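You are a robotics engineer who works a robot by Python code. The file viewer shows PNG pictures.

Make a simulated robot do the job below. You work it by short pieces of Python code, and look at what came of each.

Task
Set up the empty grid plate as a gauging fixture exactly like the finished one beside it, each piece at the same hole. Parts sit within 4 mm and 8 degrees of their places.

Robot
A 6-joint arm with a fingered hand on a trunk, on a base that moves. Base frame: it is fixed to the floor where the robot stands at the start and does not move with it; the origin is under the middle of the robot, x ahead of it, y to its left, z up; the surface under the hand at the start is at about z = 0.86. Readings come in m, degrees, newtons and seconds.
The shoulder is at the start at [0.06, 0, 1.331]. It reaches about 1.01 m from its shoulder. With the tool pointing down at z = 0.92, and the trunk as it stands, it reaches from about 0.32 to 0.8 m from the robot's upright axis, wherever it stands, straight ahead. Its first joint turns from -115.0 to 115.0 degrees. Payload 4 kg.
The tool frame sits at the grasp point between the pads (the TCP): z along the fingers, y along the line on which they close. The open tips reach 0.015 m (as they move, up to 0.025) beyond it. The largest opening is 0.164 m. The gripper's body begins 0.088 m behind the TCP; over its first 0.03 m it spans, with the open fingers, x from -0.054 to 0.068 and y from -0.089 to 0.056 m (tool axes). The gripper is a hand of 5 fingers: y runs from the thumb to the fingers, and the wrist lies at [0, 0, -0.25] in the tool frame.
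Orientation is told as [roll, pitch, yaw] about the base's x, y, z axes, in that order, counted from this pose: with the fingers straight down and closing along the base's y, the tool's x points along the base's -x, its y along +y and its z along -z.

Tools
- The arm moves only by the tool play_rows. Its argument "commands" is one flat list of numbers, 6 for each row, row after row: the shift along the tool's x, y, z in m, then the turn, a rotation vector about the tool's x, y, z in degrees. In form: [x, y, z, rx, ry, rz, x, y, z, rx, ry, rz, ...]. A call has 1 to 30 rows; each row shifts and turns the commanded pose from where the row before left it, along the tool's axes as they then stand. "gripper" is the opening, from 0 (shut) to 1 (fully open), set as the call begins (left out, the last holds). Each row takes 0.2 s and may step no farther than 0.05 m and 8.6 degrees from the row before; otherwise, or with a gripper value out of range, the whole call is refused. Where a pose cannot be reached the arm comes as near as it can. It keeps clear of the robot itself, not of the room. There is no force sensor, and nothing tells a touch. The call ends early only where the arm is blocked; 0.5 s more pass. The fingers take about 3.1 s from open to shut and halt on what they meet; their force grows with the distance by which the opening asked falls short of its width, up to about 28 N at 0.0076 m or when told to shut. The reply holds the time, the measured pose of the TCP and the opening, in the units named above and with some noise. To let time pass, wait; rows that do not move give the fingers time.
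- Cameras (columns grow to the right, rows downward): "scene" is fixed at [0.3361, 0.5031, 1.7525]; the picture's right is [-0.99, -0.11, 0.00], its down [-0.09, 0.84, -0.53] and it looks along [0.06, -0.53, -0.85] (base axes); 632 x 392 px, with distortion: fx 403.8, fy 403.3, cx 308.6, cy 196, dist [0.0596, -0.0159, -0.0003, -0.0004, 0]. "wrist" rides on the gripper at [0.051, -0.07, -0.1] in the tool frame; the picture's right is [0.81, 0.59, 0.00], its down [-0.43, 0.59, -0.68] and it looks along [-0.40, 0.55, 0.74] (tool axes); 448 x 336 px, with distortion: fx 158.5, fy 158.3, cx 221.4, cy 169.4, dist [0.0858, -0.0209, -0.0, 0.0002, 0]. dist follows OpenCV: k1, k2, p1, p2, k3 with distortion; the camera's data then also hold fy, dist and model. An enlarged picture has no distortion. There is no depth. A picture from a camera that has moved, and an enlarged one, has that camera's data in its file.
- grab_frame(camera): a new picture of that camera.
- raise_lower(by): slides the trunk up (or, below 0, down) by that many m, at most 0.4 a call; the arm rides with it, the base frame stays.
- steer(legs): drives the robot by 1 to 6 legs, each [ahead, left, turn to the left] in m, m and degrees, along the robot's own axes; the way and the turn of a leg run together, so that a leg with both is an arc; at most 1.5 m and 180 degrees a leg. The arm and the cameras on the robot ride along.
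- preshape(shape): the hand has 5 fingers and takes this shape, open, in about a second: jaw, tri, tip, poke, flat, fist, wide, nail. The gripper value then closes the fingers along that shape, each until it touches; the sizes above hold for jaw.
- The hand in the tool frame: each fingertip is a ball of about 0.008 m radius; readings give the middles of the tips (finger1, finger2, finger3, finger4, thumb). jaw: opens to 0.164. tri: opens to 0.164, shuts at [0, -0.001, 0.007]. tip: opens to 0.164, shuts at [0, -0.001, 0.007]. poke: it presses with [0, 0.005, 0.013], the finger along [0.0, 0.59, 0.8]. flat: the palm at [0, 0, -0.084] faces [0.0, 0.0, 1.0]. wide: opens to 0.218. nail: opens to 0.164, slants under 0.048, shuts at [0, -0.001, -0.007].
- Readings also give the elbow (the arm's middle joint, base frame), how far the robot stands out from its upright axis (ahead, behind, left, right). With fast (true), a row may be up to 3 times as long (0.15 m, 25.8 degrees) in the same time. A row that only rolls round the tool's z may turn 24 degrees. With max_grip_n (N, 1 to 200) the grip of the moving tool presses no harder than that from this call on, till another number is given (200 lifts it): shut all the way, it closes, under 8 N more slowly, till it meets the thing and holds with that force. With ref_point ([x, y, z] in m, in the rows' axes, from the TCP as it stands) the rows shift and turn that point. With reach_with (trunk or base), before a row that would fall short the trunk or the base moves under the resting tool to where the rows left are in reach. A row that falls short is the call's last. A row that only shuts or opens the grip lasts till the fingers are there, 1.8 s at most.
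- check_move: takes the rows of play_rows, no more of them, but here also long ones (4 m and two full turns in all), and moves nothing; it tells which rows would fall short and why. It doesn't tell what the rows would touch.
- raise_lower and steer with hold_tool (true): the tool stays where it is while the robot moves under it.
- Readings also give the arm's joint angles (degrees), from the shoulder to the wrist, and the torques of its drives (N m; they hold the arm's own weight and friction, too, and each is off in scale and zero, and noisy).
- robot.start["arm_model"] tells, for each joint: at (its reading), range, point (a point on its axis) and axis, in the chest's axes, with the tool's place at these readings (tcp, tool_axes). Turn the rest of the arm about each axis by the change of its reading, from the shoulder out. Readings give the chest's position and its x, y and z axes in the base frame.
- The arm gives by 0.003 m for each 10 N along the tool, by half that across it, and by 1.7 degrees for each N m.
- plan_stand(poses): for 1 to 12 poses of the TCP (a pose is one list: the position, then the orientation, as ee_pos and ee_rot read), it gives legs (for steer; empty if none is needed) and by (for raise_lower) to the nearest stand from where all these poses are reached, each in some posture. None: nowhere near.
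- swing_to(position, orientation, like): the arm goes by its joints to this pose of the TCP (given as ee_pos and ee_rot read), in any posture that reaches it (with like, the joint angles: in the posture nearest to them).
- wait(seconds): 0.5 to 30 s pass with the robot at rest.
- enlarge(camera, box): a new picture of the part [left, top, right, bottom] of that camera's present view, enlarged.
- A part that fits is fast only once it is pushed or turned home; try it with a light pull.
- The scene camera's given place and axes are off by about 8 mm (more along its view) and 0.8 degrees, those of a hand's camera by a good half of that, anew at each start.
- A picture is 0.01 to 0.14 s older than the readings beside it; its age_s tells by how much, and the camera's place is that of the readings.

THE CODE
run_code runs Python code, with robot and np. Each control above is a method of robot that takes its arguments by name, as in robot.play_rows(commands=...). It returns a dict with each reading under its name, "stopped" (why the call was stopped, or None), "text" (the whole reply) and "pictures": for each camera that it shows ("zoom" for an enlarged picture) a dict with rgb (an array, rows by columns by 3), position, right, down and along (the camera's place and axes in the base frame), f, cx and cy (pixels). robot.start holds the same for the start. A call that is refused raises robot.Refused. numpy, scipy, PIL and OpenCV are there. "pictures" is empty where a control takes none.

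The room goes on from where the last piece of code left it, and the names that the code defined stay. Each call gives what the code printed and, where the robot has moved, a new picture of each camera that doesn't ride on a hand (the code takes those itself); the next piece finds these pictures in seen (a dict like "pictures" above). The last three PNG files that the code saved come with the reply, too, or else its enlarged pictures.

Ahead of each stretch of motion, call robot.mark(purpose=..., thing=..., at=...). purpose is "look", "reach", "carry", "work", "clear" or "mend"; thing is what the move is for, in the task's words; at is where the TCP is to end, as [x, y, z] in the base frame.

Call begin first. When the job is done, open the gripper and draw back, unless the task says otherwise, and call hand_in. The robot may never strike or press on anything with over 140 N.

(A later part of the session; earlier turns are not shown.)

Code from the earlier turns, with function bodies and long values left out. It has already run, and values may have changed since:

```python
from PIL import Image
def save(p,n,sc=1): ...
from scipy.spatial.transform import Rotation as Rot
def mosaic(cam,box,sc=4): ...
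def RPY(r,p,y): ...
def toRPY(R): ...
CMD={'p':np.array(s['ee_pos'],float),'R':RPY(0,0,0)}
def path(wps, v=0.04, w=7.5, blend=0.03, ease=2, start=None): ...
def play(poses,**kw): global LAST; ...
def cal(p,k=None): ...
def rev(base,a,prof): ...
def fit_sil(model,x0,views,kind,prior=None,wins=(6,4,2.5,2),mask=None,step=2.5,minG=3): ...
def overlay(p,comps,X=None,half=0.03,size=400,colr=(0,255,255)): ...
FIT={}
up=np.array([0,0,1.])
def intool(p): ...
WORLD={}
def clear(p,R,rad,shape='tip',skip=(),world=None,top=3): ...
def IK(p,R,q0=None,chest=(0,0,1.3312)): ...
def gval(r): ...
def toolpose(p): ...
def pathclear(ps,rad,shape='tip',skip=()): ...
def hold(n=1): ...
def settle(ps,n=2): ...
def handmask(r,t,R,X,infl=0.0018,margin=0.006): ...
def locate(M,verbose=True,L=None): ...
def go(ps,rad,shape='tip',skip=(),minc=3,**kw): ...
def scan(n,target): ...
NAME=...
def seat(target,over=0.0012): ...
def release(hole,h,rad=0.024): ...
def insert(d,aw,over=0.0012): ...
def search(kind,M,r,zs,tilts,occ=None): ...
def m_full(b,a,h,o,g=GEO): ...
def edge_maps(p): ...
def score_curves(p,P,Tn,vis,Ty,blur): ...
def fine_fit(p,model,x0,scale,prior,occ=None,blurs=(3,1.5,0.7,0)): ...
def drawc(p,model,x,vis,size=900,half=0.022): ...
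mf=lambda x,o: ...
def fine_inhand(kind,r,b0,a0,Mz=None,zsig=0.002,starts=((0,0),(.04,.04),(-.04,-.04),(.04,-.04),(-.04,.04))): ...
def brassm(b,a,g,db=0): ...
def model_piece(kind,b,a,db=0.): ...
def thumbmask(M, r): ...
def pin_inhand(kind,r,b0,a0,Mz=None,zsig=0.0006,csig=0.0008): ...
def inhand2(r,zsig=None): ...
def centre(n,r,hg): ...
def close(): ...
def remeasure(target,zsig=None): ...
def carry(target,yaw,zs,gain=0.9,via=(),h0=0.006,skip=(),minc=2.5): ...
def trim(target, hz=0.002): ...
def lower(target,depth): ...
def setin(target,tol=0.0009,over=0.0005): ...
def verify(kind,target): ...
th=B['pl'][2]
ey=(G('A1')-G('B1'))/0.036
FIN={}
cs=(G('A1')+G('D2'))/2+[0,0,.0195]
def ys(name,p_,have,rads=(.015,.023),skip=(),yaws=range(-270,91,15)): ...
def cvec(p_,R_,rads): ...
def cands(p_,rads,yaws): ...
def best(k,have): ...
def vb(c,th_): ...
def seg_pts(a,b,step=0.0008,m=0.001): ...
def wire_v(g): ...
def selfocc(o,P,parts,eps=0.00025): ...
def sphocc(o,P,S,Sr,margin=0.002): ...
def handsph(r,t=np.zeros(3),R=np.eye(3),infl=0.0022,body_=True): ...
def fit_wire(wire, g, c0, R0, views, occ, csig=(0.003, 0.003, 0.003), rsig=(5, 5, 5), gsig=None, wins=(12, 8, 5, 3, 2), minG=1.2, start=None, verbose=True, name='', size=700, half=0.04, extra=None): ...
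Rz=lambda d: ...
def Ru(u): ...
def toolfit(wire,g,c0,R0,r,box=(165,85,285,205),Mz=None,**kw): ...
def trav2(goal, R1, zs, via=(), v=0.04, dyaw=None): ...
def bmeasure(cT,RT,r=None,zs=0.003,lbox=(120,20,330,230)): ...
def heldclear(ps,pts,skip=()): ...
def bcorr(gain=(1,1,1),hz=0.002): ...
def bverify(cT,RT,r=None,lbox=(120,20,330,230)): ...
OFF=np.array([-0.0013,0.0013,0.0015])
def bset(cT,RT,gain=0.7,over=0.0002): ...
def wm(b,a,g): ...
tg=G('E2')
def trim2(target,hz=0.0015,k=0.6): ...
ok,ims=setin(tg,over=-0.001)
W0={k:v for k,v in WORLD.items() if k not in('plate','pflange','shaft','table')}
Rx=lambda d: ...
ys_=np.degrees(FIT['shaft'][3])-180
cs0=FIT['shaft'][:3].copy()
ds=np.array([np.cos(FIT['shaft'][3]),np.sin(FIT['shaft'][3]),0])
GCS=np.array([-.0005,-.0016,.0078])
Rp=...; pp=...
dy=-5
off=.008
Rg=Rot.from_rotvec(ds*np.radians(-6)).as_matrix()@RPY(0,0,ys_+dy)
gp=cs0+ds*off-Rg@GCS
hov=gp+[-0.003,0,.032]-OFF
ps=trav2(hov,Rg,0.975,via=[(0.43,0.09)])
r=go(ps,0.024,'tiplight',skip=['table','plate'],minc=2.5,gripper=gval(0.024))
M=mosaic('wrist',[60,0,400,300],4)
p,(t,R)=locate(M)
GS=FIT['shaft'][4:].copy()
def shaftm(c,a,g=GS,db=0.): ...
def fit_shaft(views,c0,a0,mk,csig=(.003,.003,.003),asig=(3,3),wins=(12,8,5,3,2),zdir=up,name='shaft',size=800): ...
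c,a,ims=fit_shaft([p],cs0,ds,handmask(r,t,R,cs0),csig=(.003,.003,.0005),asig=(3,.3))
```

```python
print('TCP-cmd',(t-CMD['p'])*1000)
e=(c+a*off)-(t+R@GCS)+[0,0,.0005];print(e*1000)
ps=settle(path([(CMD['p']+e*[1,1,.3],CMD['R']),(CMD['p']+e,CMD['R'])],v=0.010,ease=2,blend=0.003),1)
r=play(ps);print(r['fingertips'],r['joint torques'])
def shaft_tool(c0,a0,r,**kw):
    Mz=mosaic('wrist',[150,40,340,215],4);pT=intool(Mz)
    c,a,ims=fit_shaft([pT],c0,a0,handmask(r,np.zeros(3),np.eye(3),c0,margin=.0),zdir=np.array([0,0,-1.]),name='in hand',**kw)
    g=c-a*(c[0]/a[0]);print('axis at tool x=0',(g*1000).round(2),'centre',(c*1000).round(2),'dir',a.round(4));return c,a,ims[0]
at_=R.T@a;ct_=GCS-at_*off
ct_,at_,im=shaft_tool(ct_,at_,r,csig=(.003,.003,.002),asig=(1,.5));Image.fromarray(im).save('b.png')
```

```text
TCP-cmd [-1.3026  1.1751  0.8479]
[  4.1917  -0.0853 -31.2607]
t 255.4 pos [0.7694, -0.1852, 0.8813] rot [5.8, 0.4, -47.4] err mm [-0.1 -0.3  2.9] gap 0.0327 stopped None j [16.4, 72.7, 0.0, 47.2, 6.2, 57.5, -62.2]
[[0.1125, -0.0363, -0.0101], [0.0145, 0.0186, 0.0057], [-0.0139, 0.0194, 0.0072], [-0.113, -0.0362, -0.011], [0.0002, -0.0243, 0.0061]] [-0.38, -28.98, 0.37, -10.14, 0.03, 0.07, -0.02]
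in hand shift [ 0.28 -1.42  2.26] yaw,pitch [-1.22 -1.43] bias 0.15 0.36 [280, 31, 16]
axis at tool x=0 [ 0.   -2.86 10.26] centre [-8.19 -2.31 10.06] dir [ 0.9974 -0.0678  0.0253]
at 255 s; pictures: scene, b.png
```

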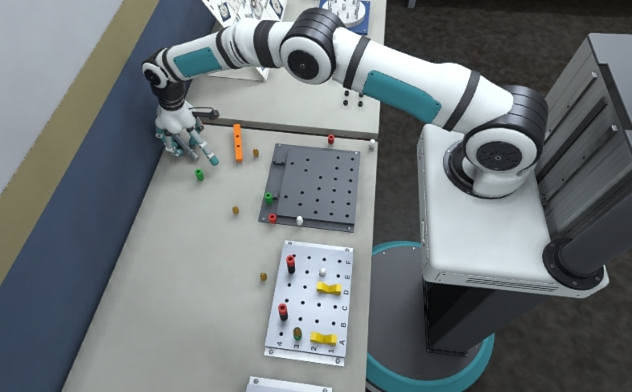

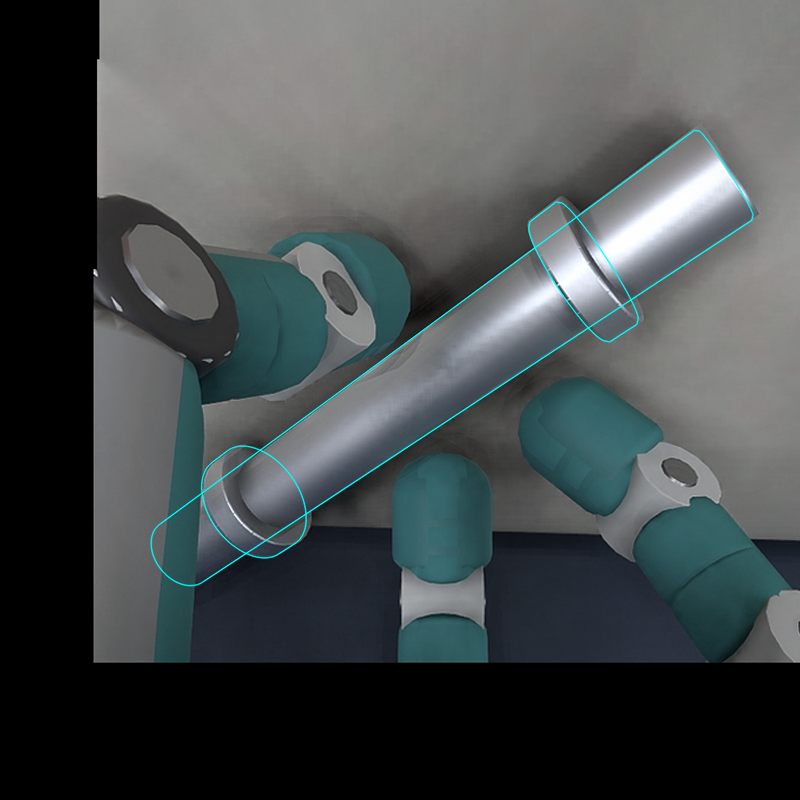

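```python
def shaft_tool(c0,a0,r,csig=(.003,.003,.002),asig=(1,.5),starts=((0,0,0),(0,0,.002),(0,.002,0),(0,-.002,0),(-.002,0,.002),(0,0,-.002))):
    Mz=mosaic('wrist',[150,40,340,215],4);pT=intool(Mz);mk=handmask(r,np.zeros(3),np.eye(3),c0,margin=.0,infl=.0015)
    zd=np.array([0,0,-1.]);v=np.cross(zd,a0);v/=np.linalg.norm(v);w_=np.cross(a0,v);A=lambda x:(a0+v*x[3]+w_*x[4])/np.linalg.norm(a0+v*x[3]+w_*x[4])
    m=lambda x:shaftm(c0+x[:3],A(x),db=x[5]);out=[]
    for s_ in starts:
        x,e,nn=fit_sil(m,np.r_[s_,0,0,0],[pT],'any',mask=mk,wins=(10,7,5,3,2),step=2.5,prior=lambda x:np.r_[x[:3]/np.array(csig),x[3:5]/np.radians(asig),x[5]/0.00005],minG=1.2)
        out.append((sum(nn)/(1+3*e),x,e,nn))
    out.sort(key=lambda o:-o[0])
    for o in out[:3]: print('  ',(o[1][:3]*1000).round(2),np.degrees(o[1][3:5]).round(2),round(o[1][5]*1000,2),round(o[2],2),o[3])
    x=out[0][1];c,a=c0+x[:3],A(x);g=c-a*(c[0]/a[0]);print('axis at tool x=0',(g*1000).round(2),'centre',(c*1000).round(2),'dir',a.round(4))
    return c,a,overlay(pT,m(x),size=900,half=0.075)
at_=R.T@a;ct_=GCS-at_*off
ct_,at_,im=shaft_tool(ct_,at_,r);Image.fromarray(im).save('b.png')
```

```text
[ 0.86 -2.09  1.02] [-0.11 -0.02] 0.03 0.01 [329, 46, 22]
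   [ 0.44 -0.85  3.21] [-0.41 -0.26] 0.22 0.26 [319, 45, 21]
   [-1.09 -0.98  2.71] [-0.17  0.06] 0.16 0.25 [293, 31, 18]
axis at tool x=0 [ 0.   -3.64  8.83] centre [-7.61 -2.98  8.82] dir [ 0.9962 -0.0872  0.0008]
at 255 s; pictures: b.png
```

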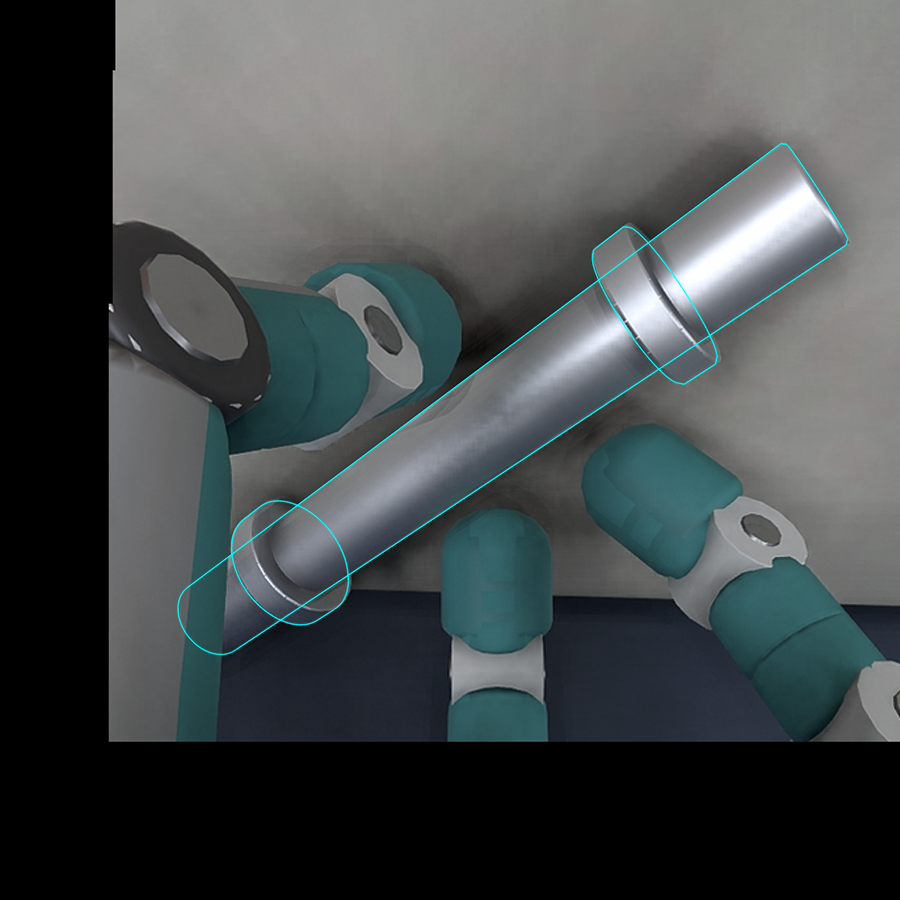

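```python
et=np.array([0,-0.0014,0.0012]);p1=CMD['p']+CMD['R']@et
r=play([(p1,CMD['R'])]*4,gripper=0,max_grip_n=12);print(r['fingertips'],r['joint torques'])
WORLD.pop('shaft',None)
ct_,at_,im=shaft_tool(ct_-et,at_,r,asig=(4,1));Image.fromarray(im).save('b.png')
```

```text
t 256.7 pos [0.7687, -0.1853, 0.8805] rot [5.8, 0.4, -47.4] err mm [0.1 0.4 3.5] gap 0.0153 stopped None j [16.5, 72.7, 0.0, 47.2, 6.2, 57.4, -62.4]
[[0.1125, -0.0363, -0.0101], [0.0072, 0.0095, 0.0082], [-0.0111, 0.0128, 0.0062], [-0.113, -0.0362, -0.011], [-0.0006, -0.0196, 0.0065]] [-0.73, -29.02, 0.05, -10.15, -0.01, 0.12, -0.05]
   [ 0.13 -1.43  1.48] [-0.03  0.02] 0.13 0.24 [253, 44, 19]
   [-0.19 -0.96  2.38] [-0.2  -0.04] 0.23 0.25 [257, 42, 18]
   [ 0.29 -1.64  1.24] [0.12 0.58] 0.11 0.28 [249, 40, 17]
axis at tool x=0 [ 0.   -3.66  9.1 ] centre [-7.48 -3.01  9.1 ] dir [ 0.9962 -0.0868  0.0004]
at 257 s; pictures: scene, b.png
```

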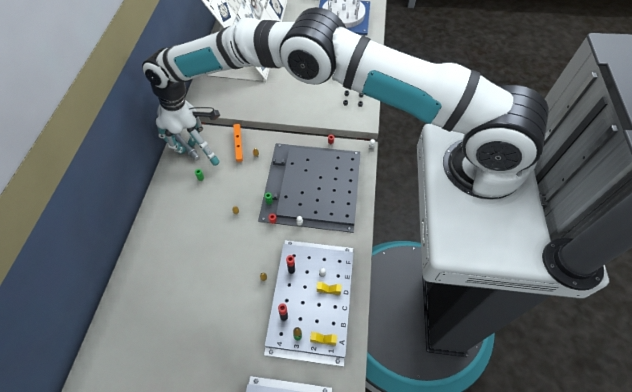

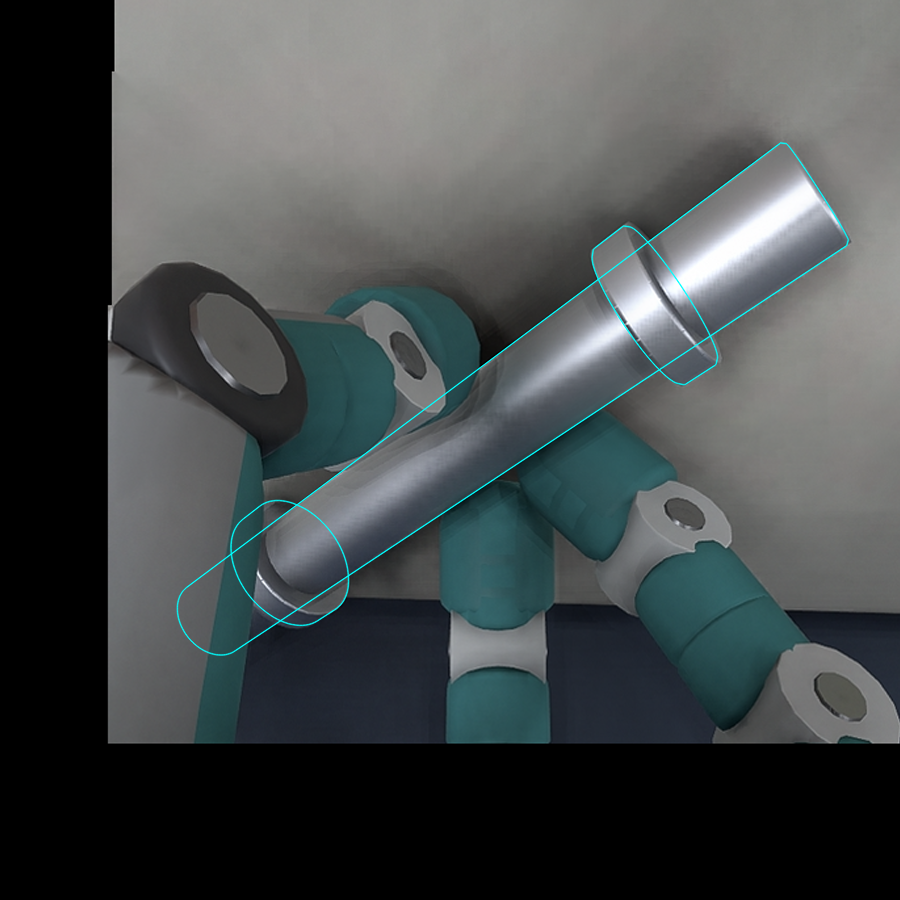

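```python
r=robot.wait(seconds=0.5);LAST=r;print(r['fingertips'],r['finger_gap'],r['ee_pos'],r['joint torques'])
ct_,at_,im=shaft_tool(ct_,at_,r,asig=(4,1));Image.fromarray(im).save('b.png')
```

```text
[[0.1047, -0.0337, -0.0057], [0.007, 0.0093, 0.0061], [-0.0069, 0.0103, 0.006], [-0.1055, -0.0347, -0.0054], [0.0002, -0.0171, 0.0061]] 0.0157 [0.7674, -0.1862, 0.879] [-0.68, -30.6, 0.16, -10.79, 0.12, 0.04, -0.06]
   [ 0.1   0.09 -0.71] [-0.07  0.05] 0.13 0.25 [223, 42, 14]
   [ 0.12  0.05 -0.99] [0.1  0.02] 0.07 0.27 [230, 43, 15]
   [-0.26  0.59  0.25] [-0.21  0.04] 0.21 0.39 [221, 43, 14]
axis at tool x=0 [ 0.   -3.55  8.38] centre [-7.38 -2.91  8.38] dir [ 0.9963 -0.0855 -0.0006]
at 257 s; pictures: scene, b.png
```

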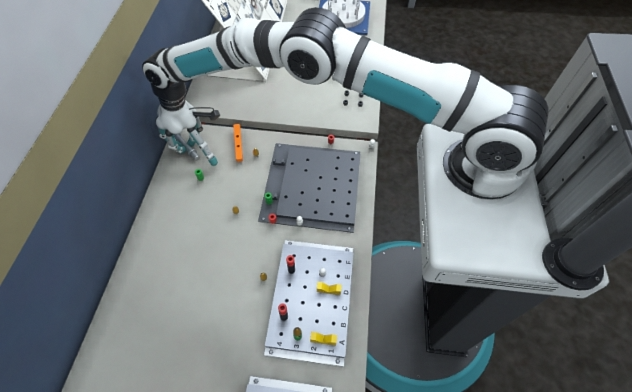

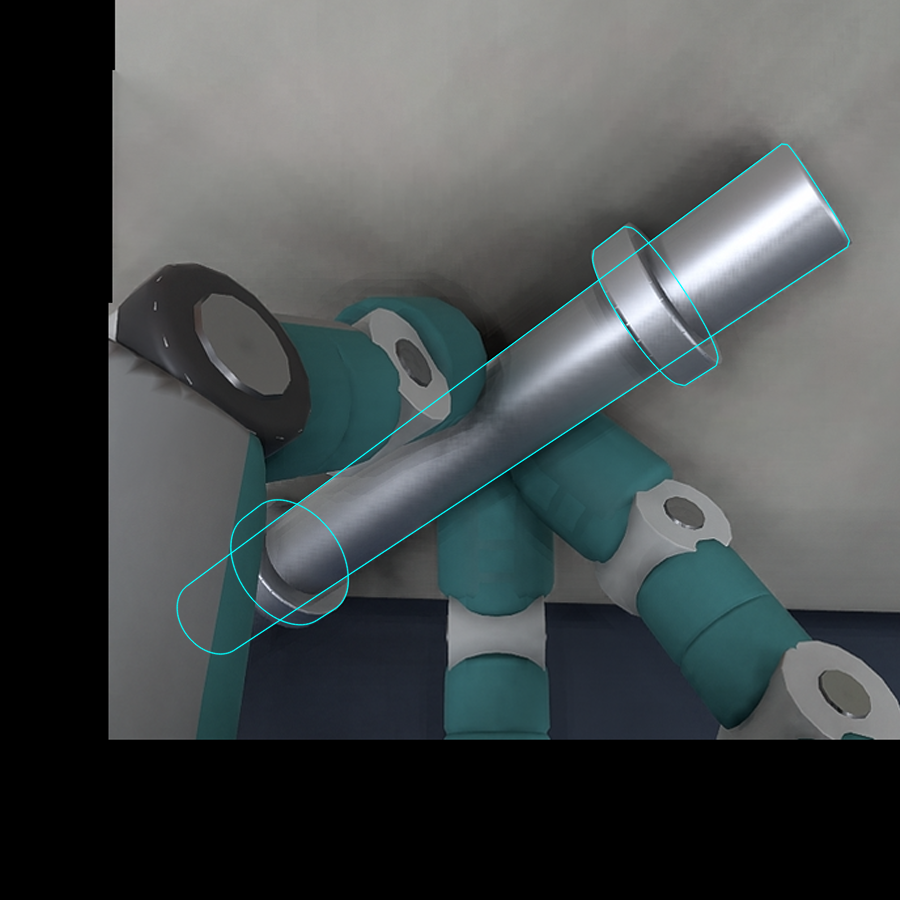

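```python
robot.mark(purpose='carry',thing=NAME['shaft'],at=[float(v) for v in cs+ey*off+[0,0,.008]])
p0=CMD['p'].copy()
r=play([(p0+np.array(d_),CMD['R']) for d_ in([0,0,.003],[-.001,0,.009],[-.003,0,.018],[-.006,0,.027],[-.008,0,.032])]);print(r['fingertips'],r['joint torques'])
ct_,at_,im=shaft_tool(ct_,at_,r,asig=(4,4));Image.fromarray(im).save('b.png')
```

```text
t 258.7 pos [0.7603, -0.1853, 0.9112] rot [5.8, 0.4, -47.4] err mm [-0.3  0.4  2.2] gap 0.0156 stopped None j [16.7, 67.2, 0.0, 53.0, 6.2, 57.1, -62.6]
[[0.088, -0.029, 0.0046], [0.007, 0.0093, 0.0061], [-0.0067, 0.01, 0.0049], [-0.0889, -0.0281, 0.0044], [0.0002, -0.0171, 0.0061]] [-0.23, -30.59, 0.3, -10.74, 0.15, -0.04, -0.06]
   [0.59 0.95 3.46] [0.1  0.97] -1.91 0.46 [123, 30, 14]
   [ 0.32 -0.19 -2.5 ] [0.72 2.04] -0.22 0.52 [123, 31, 11]
   [ 0.34 -0.    0.85] [0.99 4.37] -1.63 0.54 [116, 26, 13]
axis at tool x=0 [ 0.   -2.55 11.72] centre [-6.79 -1.96 11.84] dir [ 0.996  -0.0873 -0.0174]
at 259 s; pictures: scene, b.png
```

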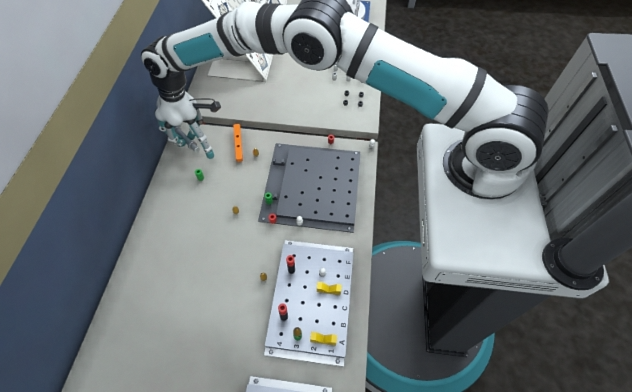

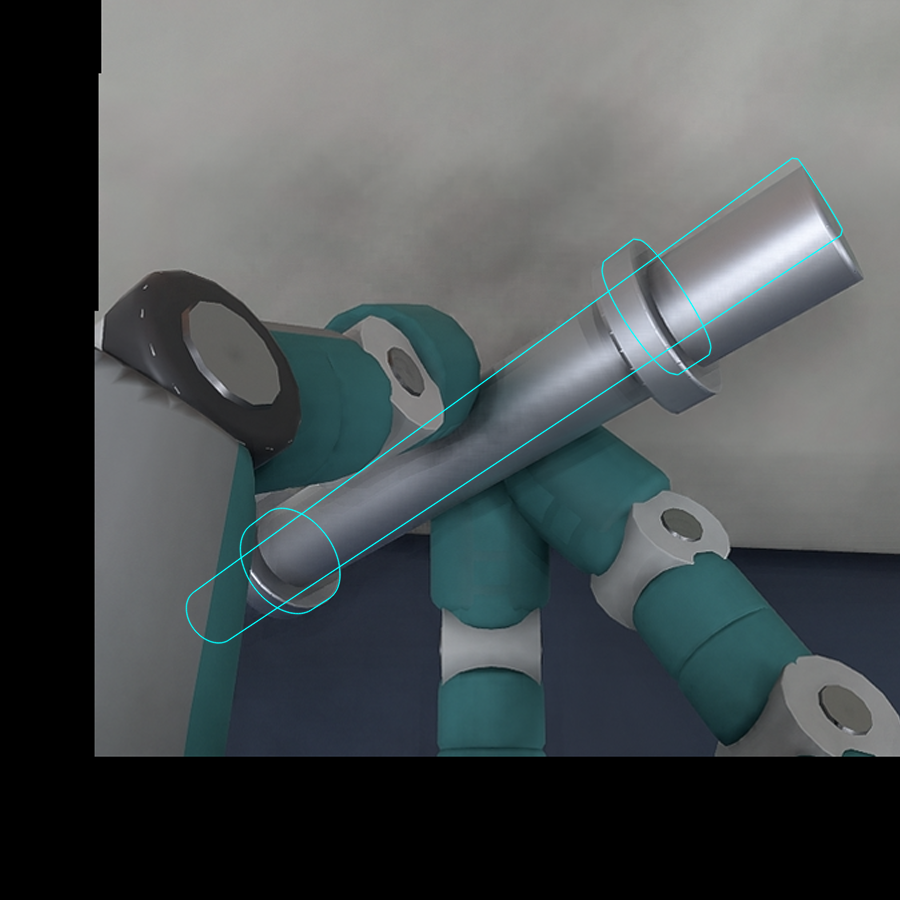

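```python
def shaft_tool(c0,a0,r,pitches=(0,),yaws=(0,),dzs=(0,),Mz=None,gsig=(.002,.001,.002),asig=(6,10),extra_views=()):
    Mz=Mz or mosaic('wrist',[150,40,340,215],4);pT=intool(Mz);mk=handmask(r,np.zeros(3),np.eye(3),c0,margin=.0,infl=.0015)
    g0=c0-a0*(c0[0]/a0[0]);s0=(c0-g0)@a0
    zd=np.array([0,0,-1.]);v=np.cross(zd,a0);v/=np.linalg.norm(v);w_=np.cross(a0,v);A=lambda x:(a0+v*x[3]+w_*x[4])/np.linalg.norm(a0+v*x[3]+w_*x[4])
    Cc=lambda x:g0+[0,x[1],x[2]]+A(x)*(s0+x[0]);m=lambda x:shaftm(Cc(x),A(x),db=0.00005);out=[]
    for pt in pitches:
      for yw in yaws:
       for dz in dzs:
        try: x,e,nn=fit_sil(m,np.r_[0,0,dz,np.radians([yw,pt])],[pT],'any',mask=mk,wins=(14,10,7,5,3),step=2.5,prior=lambda x:np.r_[x[:3]/np.array(gsig),x[3:5]/np.radians(asig)],minG=1.2)
        except Exception: continue
        out.append((sum(nn)/(1+2*e),x,e,nn))
    out.sort(key=lambda o:-o[0])
    for o in out[:4]: print('  ',(o[1][:3]*1000).round(2),np.degrees(o[1][3:5]).round(2),round(o[2],2),o[3])
    x=out[0][1];c,a=Cc(x),A(x);g=c-a*(c[0]/a[0]);print('axis at tool x=0',(g*1000).round(2),'centre',(c*1000).round(2),'dir',a.round(4))
    return c,a,overlay(pT,m(x),size=900,half=0.075)
c_,a_,im=shaft_tool(np.array([-.00738,-.0029,.0084]),np.array([.9963,-.0855,0]),r,pitches=(0,3,6,9,12),yaws=(0,-3,-6,3));Image.fromarray(im).save('b.png')
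S=cal(mosaic('scene',[145,95,225,170],6));t_,R_=toolpose(mosaic('wrist',[190,105,265,160],6))
Image.fromarray(overlay(S,shaftm(t_+R_@c_,R_@a_),size=700,half=.08)).save('a.png');print(R_@a_)
```

```text
[ 0.08 -0.39 -0.16] [-0.46  6.62] 0.25 [236, 50, 13]
   [0.17 0.64 1.34] [0.36 7.93] 0.42 [228, 59, 9]
   [ 0.11 -0.32  0.91] [-0.61  7.51] 0.57 [186, 53, 6]
   [ 0.09  0.05 -0.49] [0.05 5.96] 0.62 [199, 55, 0]
axis at tool x=0 [ 0.   -3.93  8.24] centre [-7.25 -3.36  9.08] dir [ 0.9904 -0.077  -0.1148]
[-0.7358  0.6674  0.1144]
at 259 s; pictures: b.png, a.png
```

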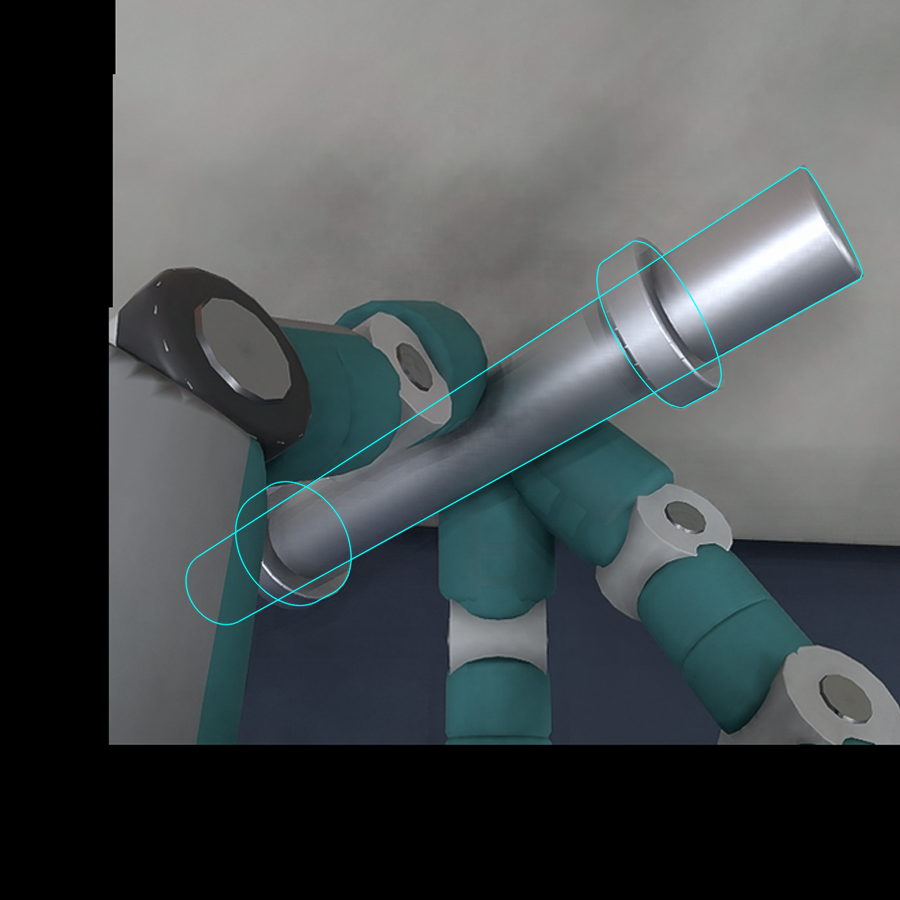

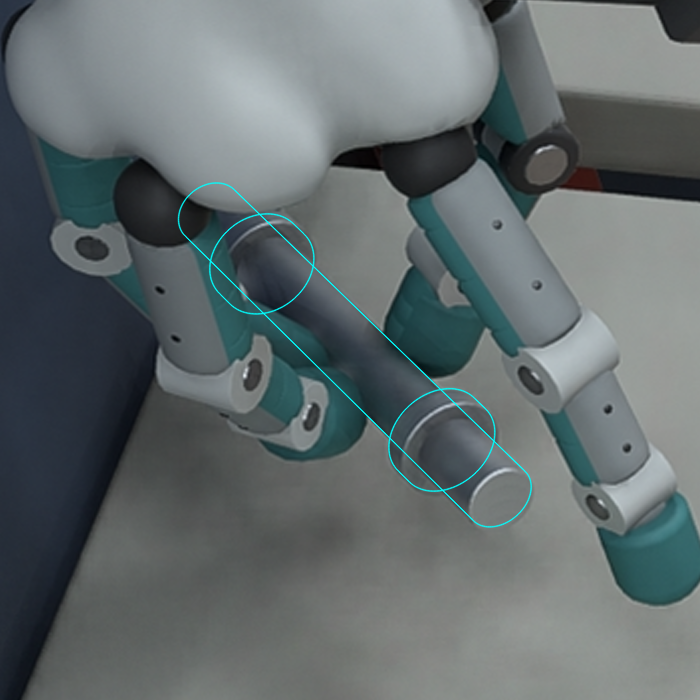

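```python
r=robot.wait(seconds=1.5);LAST=r;print(r['fingertips'],r['finger_gap'],r['ee_pos'],r['joint torques'])
c2_,a2_,im=shaft_tool(c_,a_,r,pitches=(0,1.5,3,5),yaws=(0,),dzs=(0,.0015));Image.fromarray(im).save('b.png')
```

```text
[[0.088, -0.029, 0.0046], [0.0065, 0.0076, 0.0065], [-0.0072, 0.0096, 0.005], [-0.0889, -0.0281, 0.0044], [0.0003, -0.0179, 0.0069]] 0.0154 [0.7604, -0.1854, 0.9113] [-0.82, -30.83, 0.15, -11.41, 0.12, -0.03, -0.01]
   [ 0.17 -0.9   0.21] [1.32 1.07] 0.45 [233, 48, 11]
   [ 0.17 -0.9   0.24] [1.34 1.14] 0.46 [229, 48, 10]
   [-0.27  0.14  3.62] [1.25 2.6 ] 0.73 [169, 32, 11]
   [ 0.26 -1.03  2.91] [0.37 3.15] 0.85 [175, 43, 8]
axis at tool x=0 [ 0.   -4.83  8.45] centre [-7.05 -4.12  9.4 ] dir [ 0.986  -0.0998 -0.1334]
at 260 s; pictures: scene, b.png
```

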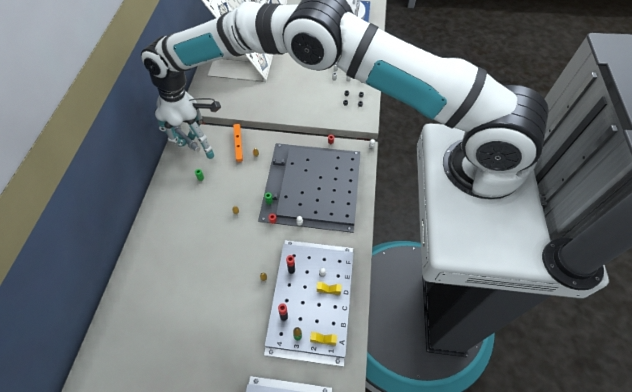

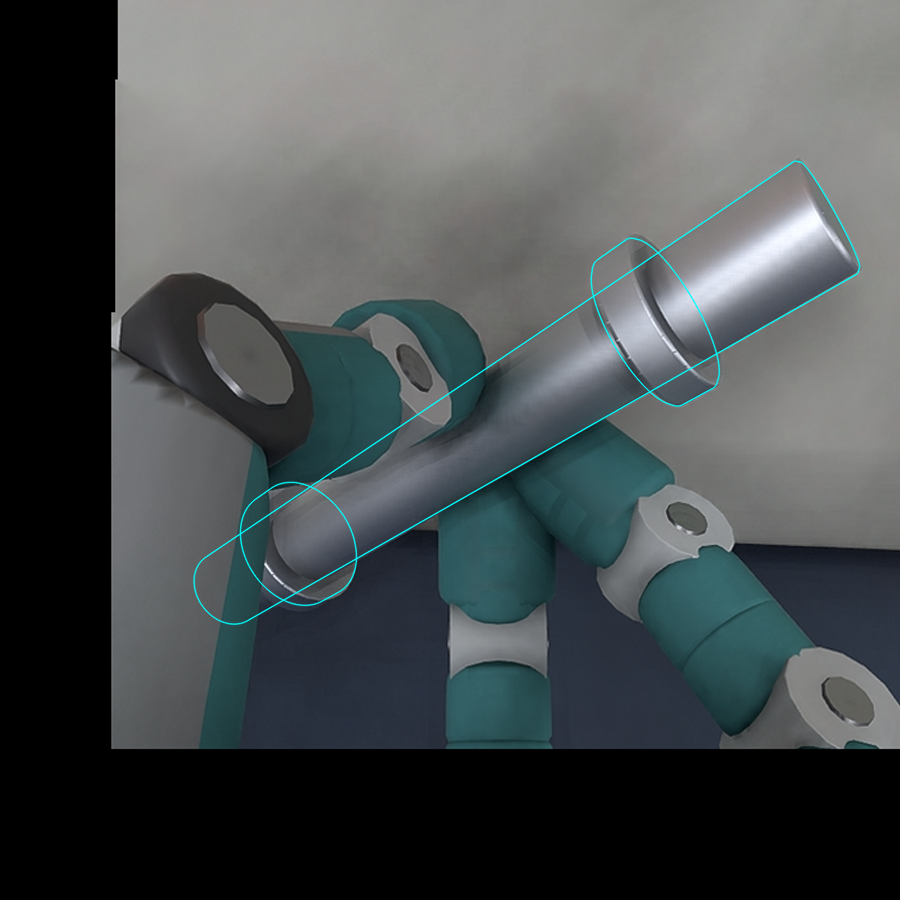

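```python
ct_,at_=c2_,a2_
g_=ct_-at_*(ct_[0]/at_[0])
R1=RPY(0,0,toRPY(CMD['R'])[2]);gw=cs0+ds*.0074+[-0.023,0,0]
p1=gw-R1@g_-[-0.0005,0.0005,0.002]
print(p1,CMD['p'],clear(p1+[0,0,.002],R1,.022,'tip',top=4))
pm=np.r_[p1[:2],p1[2]+.016]
ps=path([(pm,R1)],v=0.008,w=3,ease=1,blend=.002)+[(p1+[0,0,z],R1) for z in(.011,.007,.004,.0018,.0005,.0005)]
robot.mark(purpose='mend',thing=NAME['shaft'],at=[float(v) for v in p1])
r=play(ps);print(r['fingertips'],r['joint torques'])
c2_,a2_,im=shaft_tool(ct_,at_,r,pitches=(0,-3,-6,-8),yaws=(0,2),dzs=(0,));Image.fromarray(im).save('b.png');print(CMD['R']@a2_)
```

```text
[ 0.7482 -0.182   0.8776] [ 0.7606 -0.1857  0.909 ] [(5.3, 'table', 'f2'), (23.5, 'wall', 'f3'), (31.6, 'bar', 'f1'), (41.1, 'green3', 'f1')]
t 262.2 pos [0.7482, -0.1816, 0.8813] rot [0.1, -0.2, -47.3] err mm [-0.   0.4  3.2] gap 0.0157 stopped None j [14.9, 69.9, 0.0, 52.5, 0.0, 57.3, -57.6]
[[0.088, -0.029, 0.0046], [0.0065, 0.0076, 0.0065], [-0.0072, 0.0096, 0.005], [-0.0889, -0.0281, 0.0044], [-0.0003, -0.018, 0.0058]] [0.03, -30.33, 0.26, -10.28, -0.13, -0.02, -0.08]
   [-0.18  0.53  0.07] [-0.04 -6.29] 0.27 [226, 43, 18]
   [-0.06  0.38  0.54] [-0.12 -5.29] 0.62 [203, 52, 11]
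   [0.13 1.95 2.32] [ 2.02 -3.64] 0.82 [205, 54, 19]
   [-0.07  0.52  1.7 ] [-0.13 -4.25] 0.8 [181, 53, 10]
axis at tool x=0 [ 0.   -4.3   8.52] centre [-7.29 -3.57  8.7 ] dir [ 0.9947 -0.1001 -0.0244]
[-0.749   0.6621  0.0244]
at 262 s; pictures: scene, b.png
```

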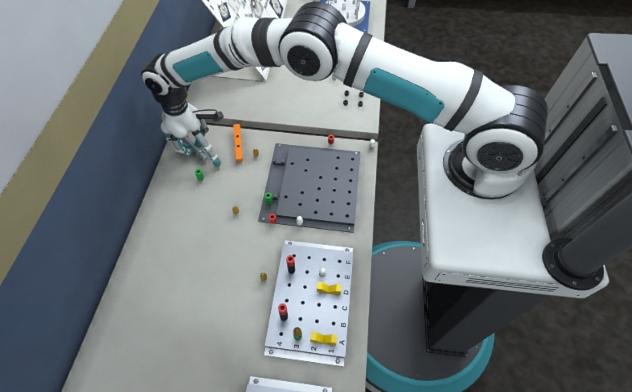

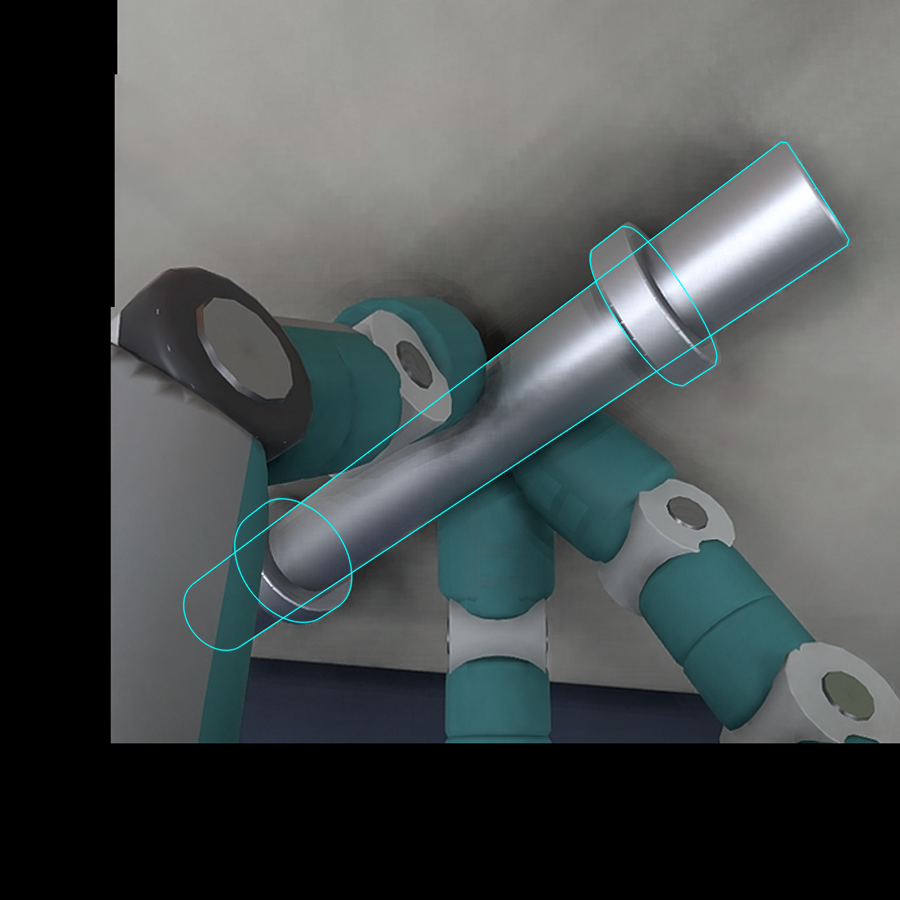

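```python
ct_,at_=c2_,a2_
p1=CMD['p']-[0,0,.0015];R1=CMD['R']
r=play([(p1,R1)]*2)
r=play(hold(1),gripper=gval(0.023));print(r['fingertips'])
a0=at_*[1,1,0];a0/=np.linalg.norm(a0)
ct_,at_,im=shaft_tool(ct_*[1,1,0]+[0,0,.0085],a0,r,pitches=(0,),yaws=(0,-2,2),dzs=(0,.001),gsig=(.002,.003,.001),asig=(4,.5));Image.fromarray(im).save('b.png')
```

```text
t 263.1 pos [0.7476, -0.1822, 0.8802] rot [0.1, -0.2, -47.3] err mm [-0.6 -0.2  3.6] gap 0.0153 stopped None j [14.9, 70.1, 0.0, 52.3, 0.0, 57.3, -57.6]
t 264.6 pos [0.747, -0.1818, 0.8786] rot [0.0, -0.1, -47.3] err mm [-1.2  0.2  2. ] gap 0.0308 stopped None j [14.9, 70.3, 0.0, 52.0, 0.0, 57.4, -57.6]
[[0.1113, -0.0358, -0.0101], [0.0134, 0.018, 0.0054], [-0.0132, 0.0186, 0.0066], [-0.1105, -0.0353, -0.0085], [-0.0003, -0.0232, 0.0065]]
   [0.06 1.59 2.55] [1.32 1.67] 0.69 [261, 55, 24]
   [0.05 1.64 2.62] [1.35 1.61] 0.72 [261, 54, 23]
   [0.21 1.06 1.63] [1.65 2.55] 0.78 [235, 54, 24]
   [0.06 1.58 2.65] [1.39 1.68] 0.87 [220, 46, 23]
axis at tool x=0 [ 0.   -2.71 11.05] centre [-7.21 -1.81 11.26] dir [ 0.992  -0.1229 -0.0292]
at 265 s; pictures: scene, b.png
```

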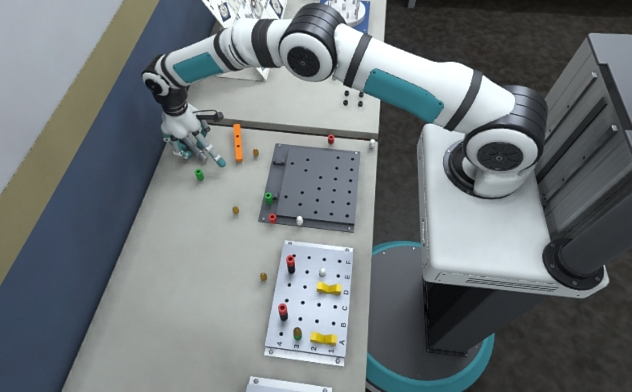

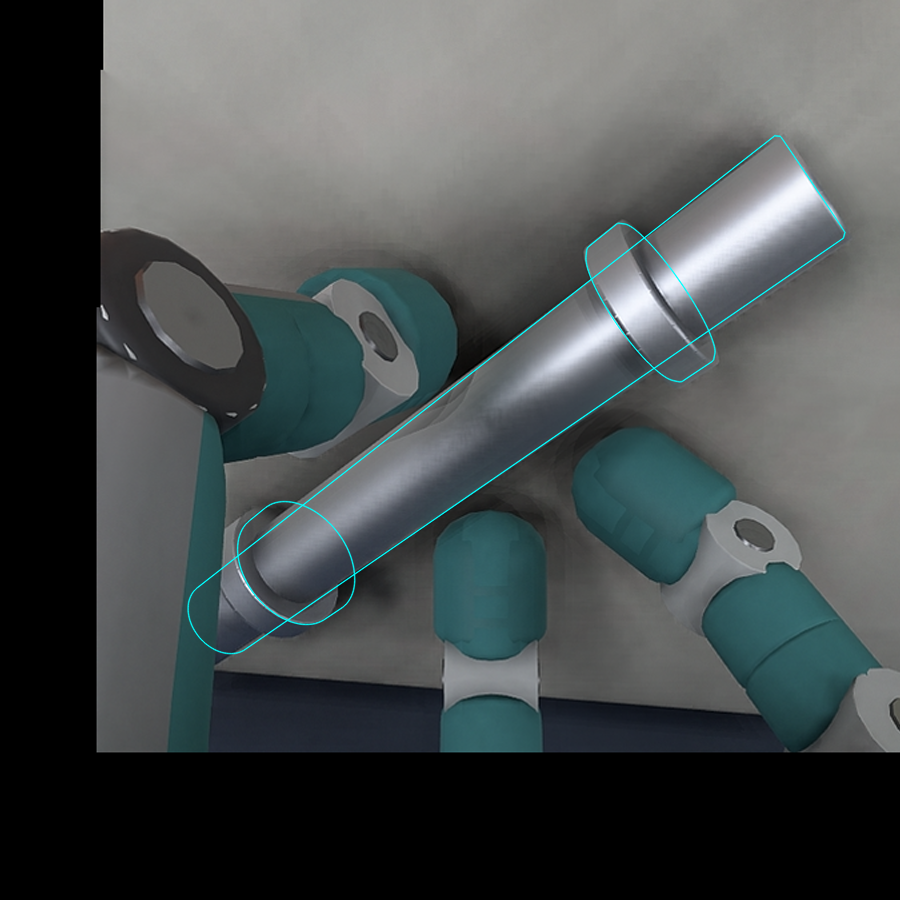

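```python
def shaft_level(c0,a0,r,zd,dzs=(0,),Mz=None):
    # shaft known to be square to zd (tool frame)
    Mz=Mz or mosaic('wrist',[150,40,340,215],4);pT=intool(Mz);mk=handmask(r,np.zeros(3),np.eye(3),c0,margin=.0,infl=.0015)
    a0=a0-zd*(a0@zd);a0/=np.linalg.norm(a0);v=np.cross(zd,a0);out=[]
    A=lambda x:(a0+v*x[2])/np.linalg.norm(a0+v*x[2]);Cc=lambda x:c0+a0*x[0]+v*x[1]+zd*x[3];m=lambda x:shaftm(Cc(x),A(x),db=.00005)
    for dz in dzs:
      for dy_ in(-.002,0,.002):
        x,e,nn=fit_sil(m,[0,dy_,0,dz],[pT],'any',mask=mk,wins=(14,10,7,5,3),step=2.5,minG=1.2);out.append((sum(nn)/(1+2*e),x,e,nn))
    out.sort(key=lambda o:-o[0])
    for o in out[:4]: print('  ',(Cc(o[1])*1000).round(2),A(o[1]).round(3),round(o[2],2),o[3])
    x=out[0][1];return Cc(x),A(x),overlay(pT,m(x),size=900,half=0.075)
ct_,at_,im=shaft_level(np.array([-.0073,-.0035,.0075]),a0,r,np.array([0,0,-1.]),dzs=(-.0015,0,.0015));Image.fromarray(im).save('b.png')
```

```text
[-7.72 -3.66  8.31] [ 0.996 -0.094  0.   ] 0.06 [325, 42, 20]
   [-7.73 -3.7   8.22] [ 0.996 -0.094  0.   ] 0.22 [323, 41, 20]
   [-7.71 -3.62  8.4 ] [ 0.996 -0.092  0.   ] 0.32 [324, 42, 22]
   [-7.23 -4.27  7.27] [ 0.995 -0.095  0.   ] 0.52 [326, 53, 24]
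at 265 s; pictures: b.png
```

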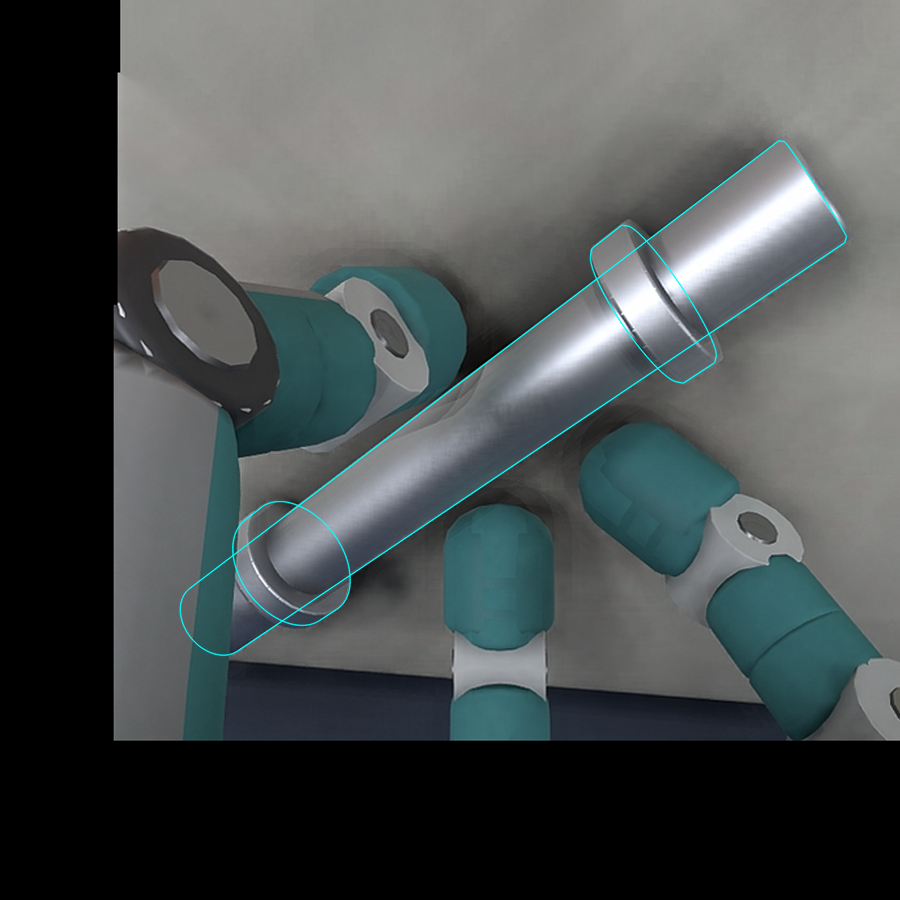

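```python
ct_=np.array([-.0074,-.004,.0077]);GCS=np.array([-.0003,-.0018,.0053])
cw=CMD['p']+CMD['R']@ct_;aw=CMD['R']@at_
R1=RPY(0,0,np.degrees(np.arctan2(aw[1],aw[0]))-180);p1=cw-R1@GCS;print(toRPY(R1),(p1-CMD['p'])*1000,clear(p1+[0,0,.002],R1,.023,'tiplight',top=3))
r=play(settle(path([(p1,R1)],v=0.004,w=3,ease=1,blend=.001),1));print(r['fingertips'],r['joint torques'])
ct_,at_,im=shaft_level(GCS,np.array([1.,0,0]),r,np.array([0,0,-1.]),dzs=(-.0015,0,.0015));Image.fromarray(im).save('b.png')
```

```text
[  0.       0.     -41.8451] [ 3.0677 -6.607  -2.4   ] [(1.9, 'table', 'f2'), (13.3, 'wall', 'f4'), (23.3, 'bar', 'f1')]
t 265.6 pos [0.7513, -0.1869, 0.8769] rot [-0.1, -0.1, -41.8] err mm [0.  1.7 2.7] gap 0.0305 stopped None j [15.3, 71.9, 0.0, 49.3, 0.0, 58.8, -63.5]
[[0.113, -0.0374, -0.011], [0.0134, 0.018, 0.0054], [-0.0132, 0.0186, 0.0066], [-0.1128, -0.0376, -0.0105], [-0.0006, -0.0229, 0.0064]] [-0.73, -29.51, 0.28, -9.9, -0.09, 0.01, 0.04]
   [-0.03 -2.94  5.19] [1.    0.002 0.   ] 0.29 [375, 51, 24]
   [-0.33 -2.82  5.37] [1.    0.002 0.   ] 0.32 [381, 52, 26]
   [-0.3  -2.76  5.44] [1.    0.001 0.   ] 0.33 [377, 46, 25]
   [-0.37 -2.04  6.85] [1.    0.013 0.   ] 0.58 [384, 45, 20]
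at 266 s; pictures: scene, b.png
```

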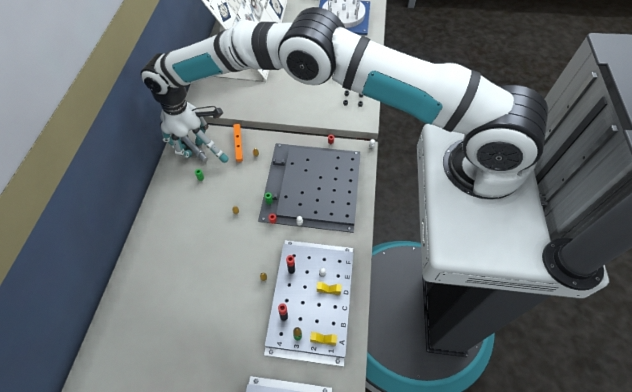

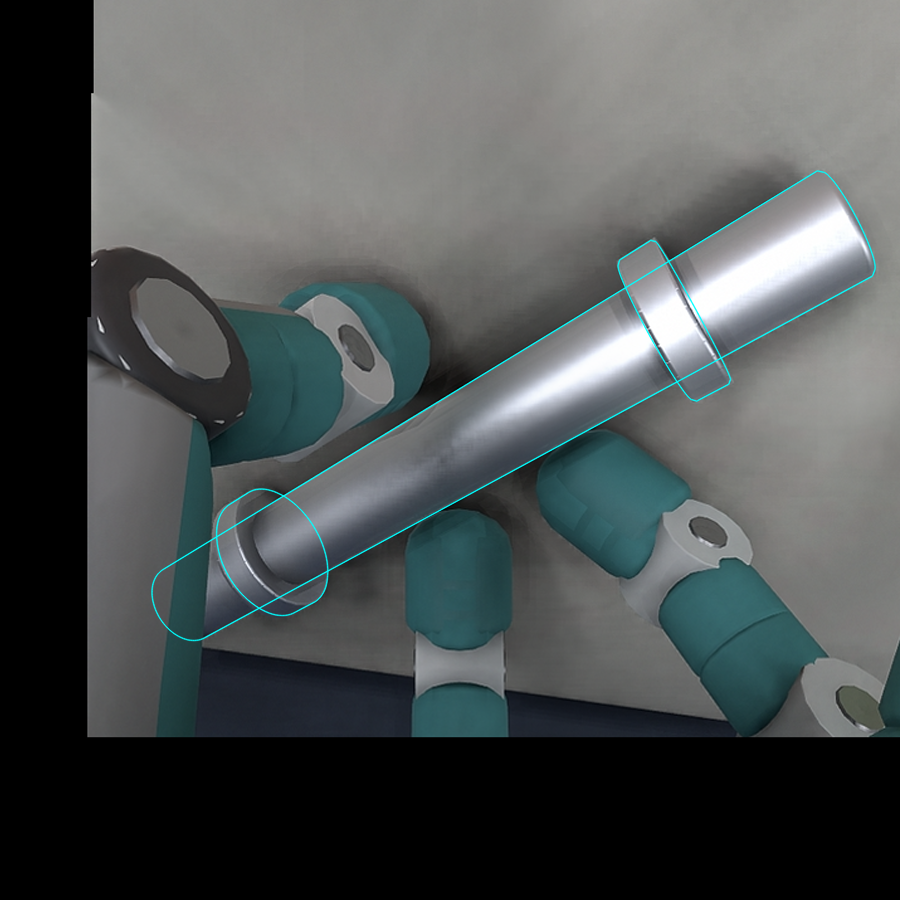

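```python
r=play(hold(7),gripper=0,max_grip_n=10);print(r['fingertips'])
robot.mark(purpose='carry',thing=NAME['shaft'],at=[float(v) for v in cs+[0,0,.005]])
p0=CMD['p'].copy()
r=play([(p0+np.array(d_),CMD['R']) for d_ in([0,0,.002],[-.001,0,.008],[-.003,0,.018],[-.006,0.001,.027],[-.008,0.002,.032])]);print(r['fingertips'],r['joint torques'])
ct_,at_,im=shaft_tool(ct_,at_,r,pitches=(0,-3,3),yaws=(0,),dzs=(0,-.0015));Image.fromarray(im).save('b.png')
```

```text
t 268.4 pos [0.7505, -0.1876, 0.8751] rot [0.0, 0.1, -41.9] err mm [-0.8  1.   0.9] gap 0.0152 stopped None j [15.3, 71.8, 0.0, 49.4, 0.0, 58.7, -63.4]
[[0.095, -0.0309, 0.0026], [0.0086, 0.0122, 0.0068], [-0.0063, 0.0128, 0.0062], [-0.0942, -0.0315, 0.0036], [-0.0005, -0.0155, 0.0064]]
t 269.9 pos [0.7423, -0.1839, 0.9081] rot [0.0, 0.1, -41.9] err mm [-1.   2.7  1.9] gap 0.015 stopped None j [15.1, 66.2, 0.0, 55.1, 0.0, 58.6, -63.2]
[[0.095, -0.0309, 0.0026], [0.0086, 0.0122, 0.0068], [-0.0063, 0.0128, 0.0062], [-0.0899, -0.0289, 0.005], [-0.0005, -0.0155, 0.0064]] [-1.3, -30.58, 0.27, -11.32, -0.09, 0.18, 0.01]
   [ 0.16  1.66 -0.41] [1.7  0.52] 0.43 [304, 59, 16]
   [ 0.16  1.67 -0.28] [1.74 0.77] 0.61 [296, 59, 13]
   [ 0.21  1.09 -1.94] [ 0.17 -3.08] 0.76 [286, 41, 5]
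   [ 0.31  1.78 -0.87] [ 0.59 -2.56] 0.84 [280, 45, 8]
axis at tool x=0 [ 0.   -1.28  4.78] centre [ 0.12 -1.28  4.78] dir [ 0.9996 -0.0272 -0.0091]
at 270 s; pictures: scene, b.png
```

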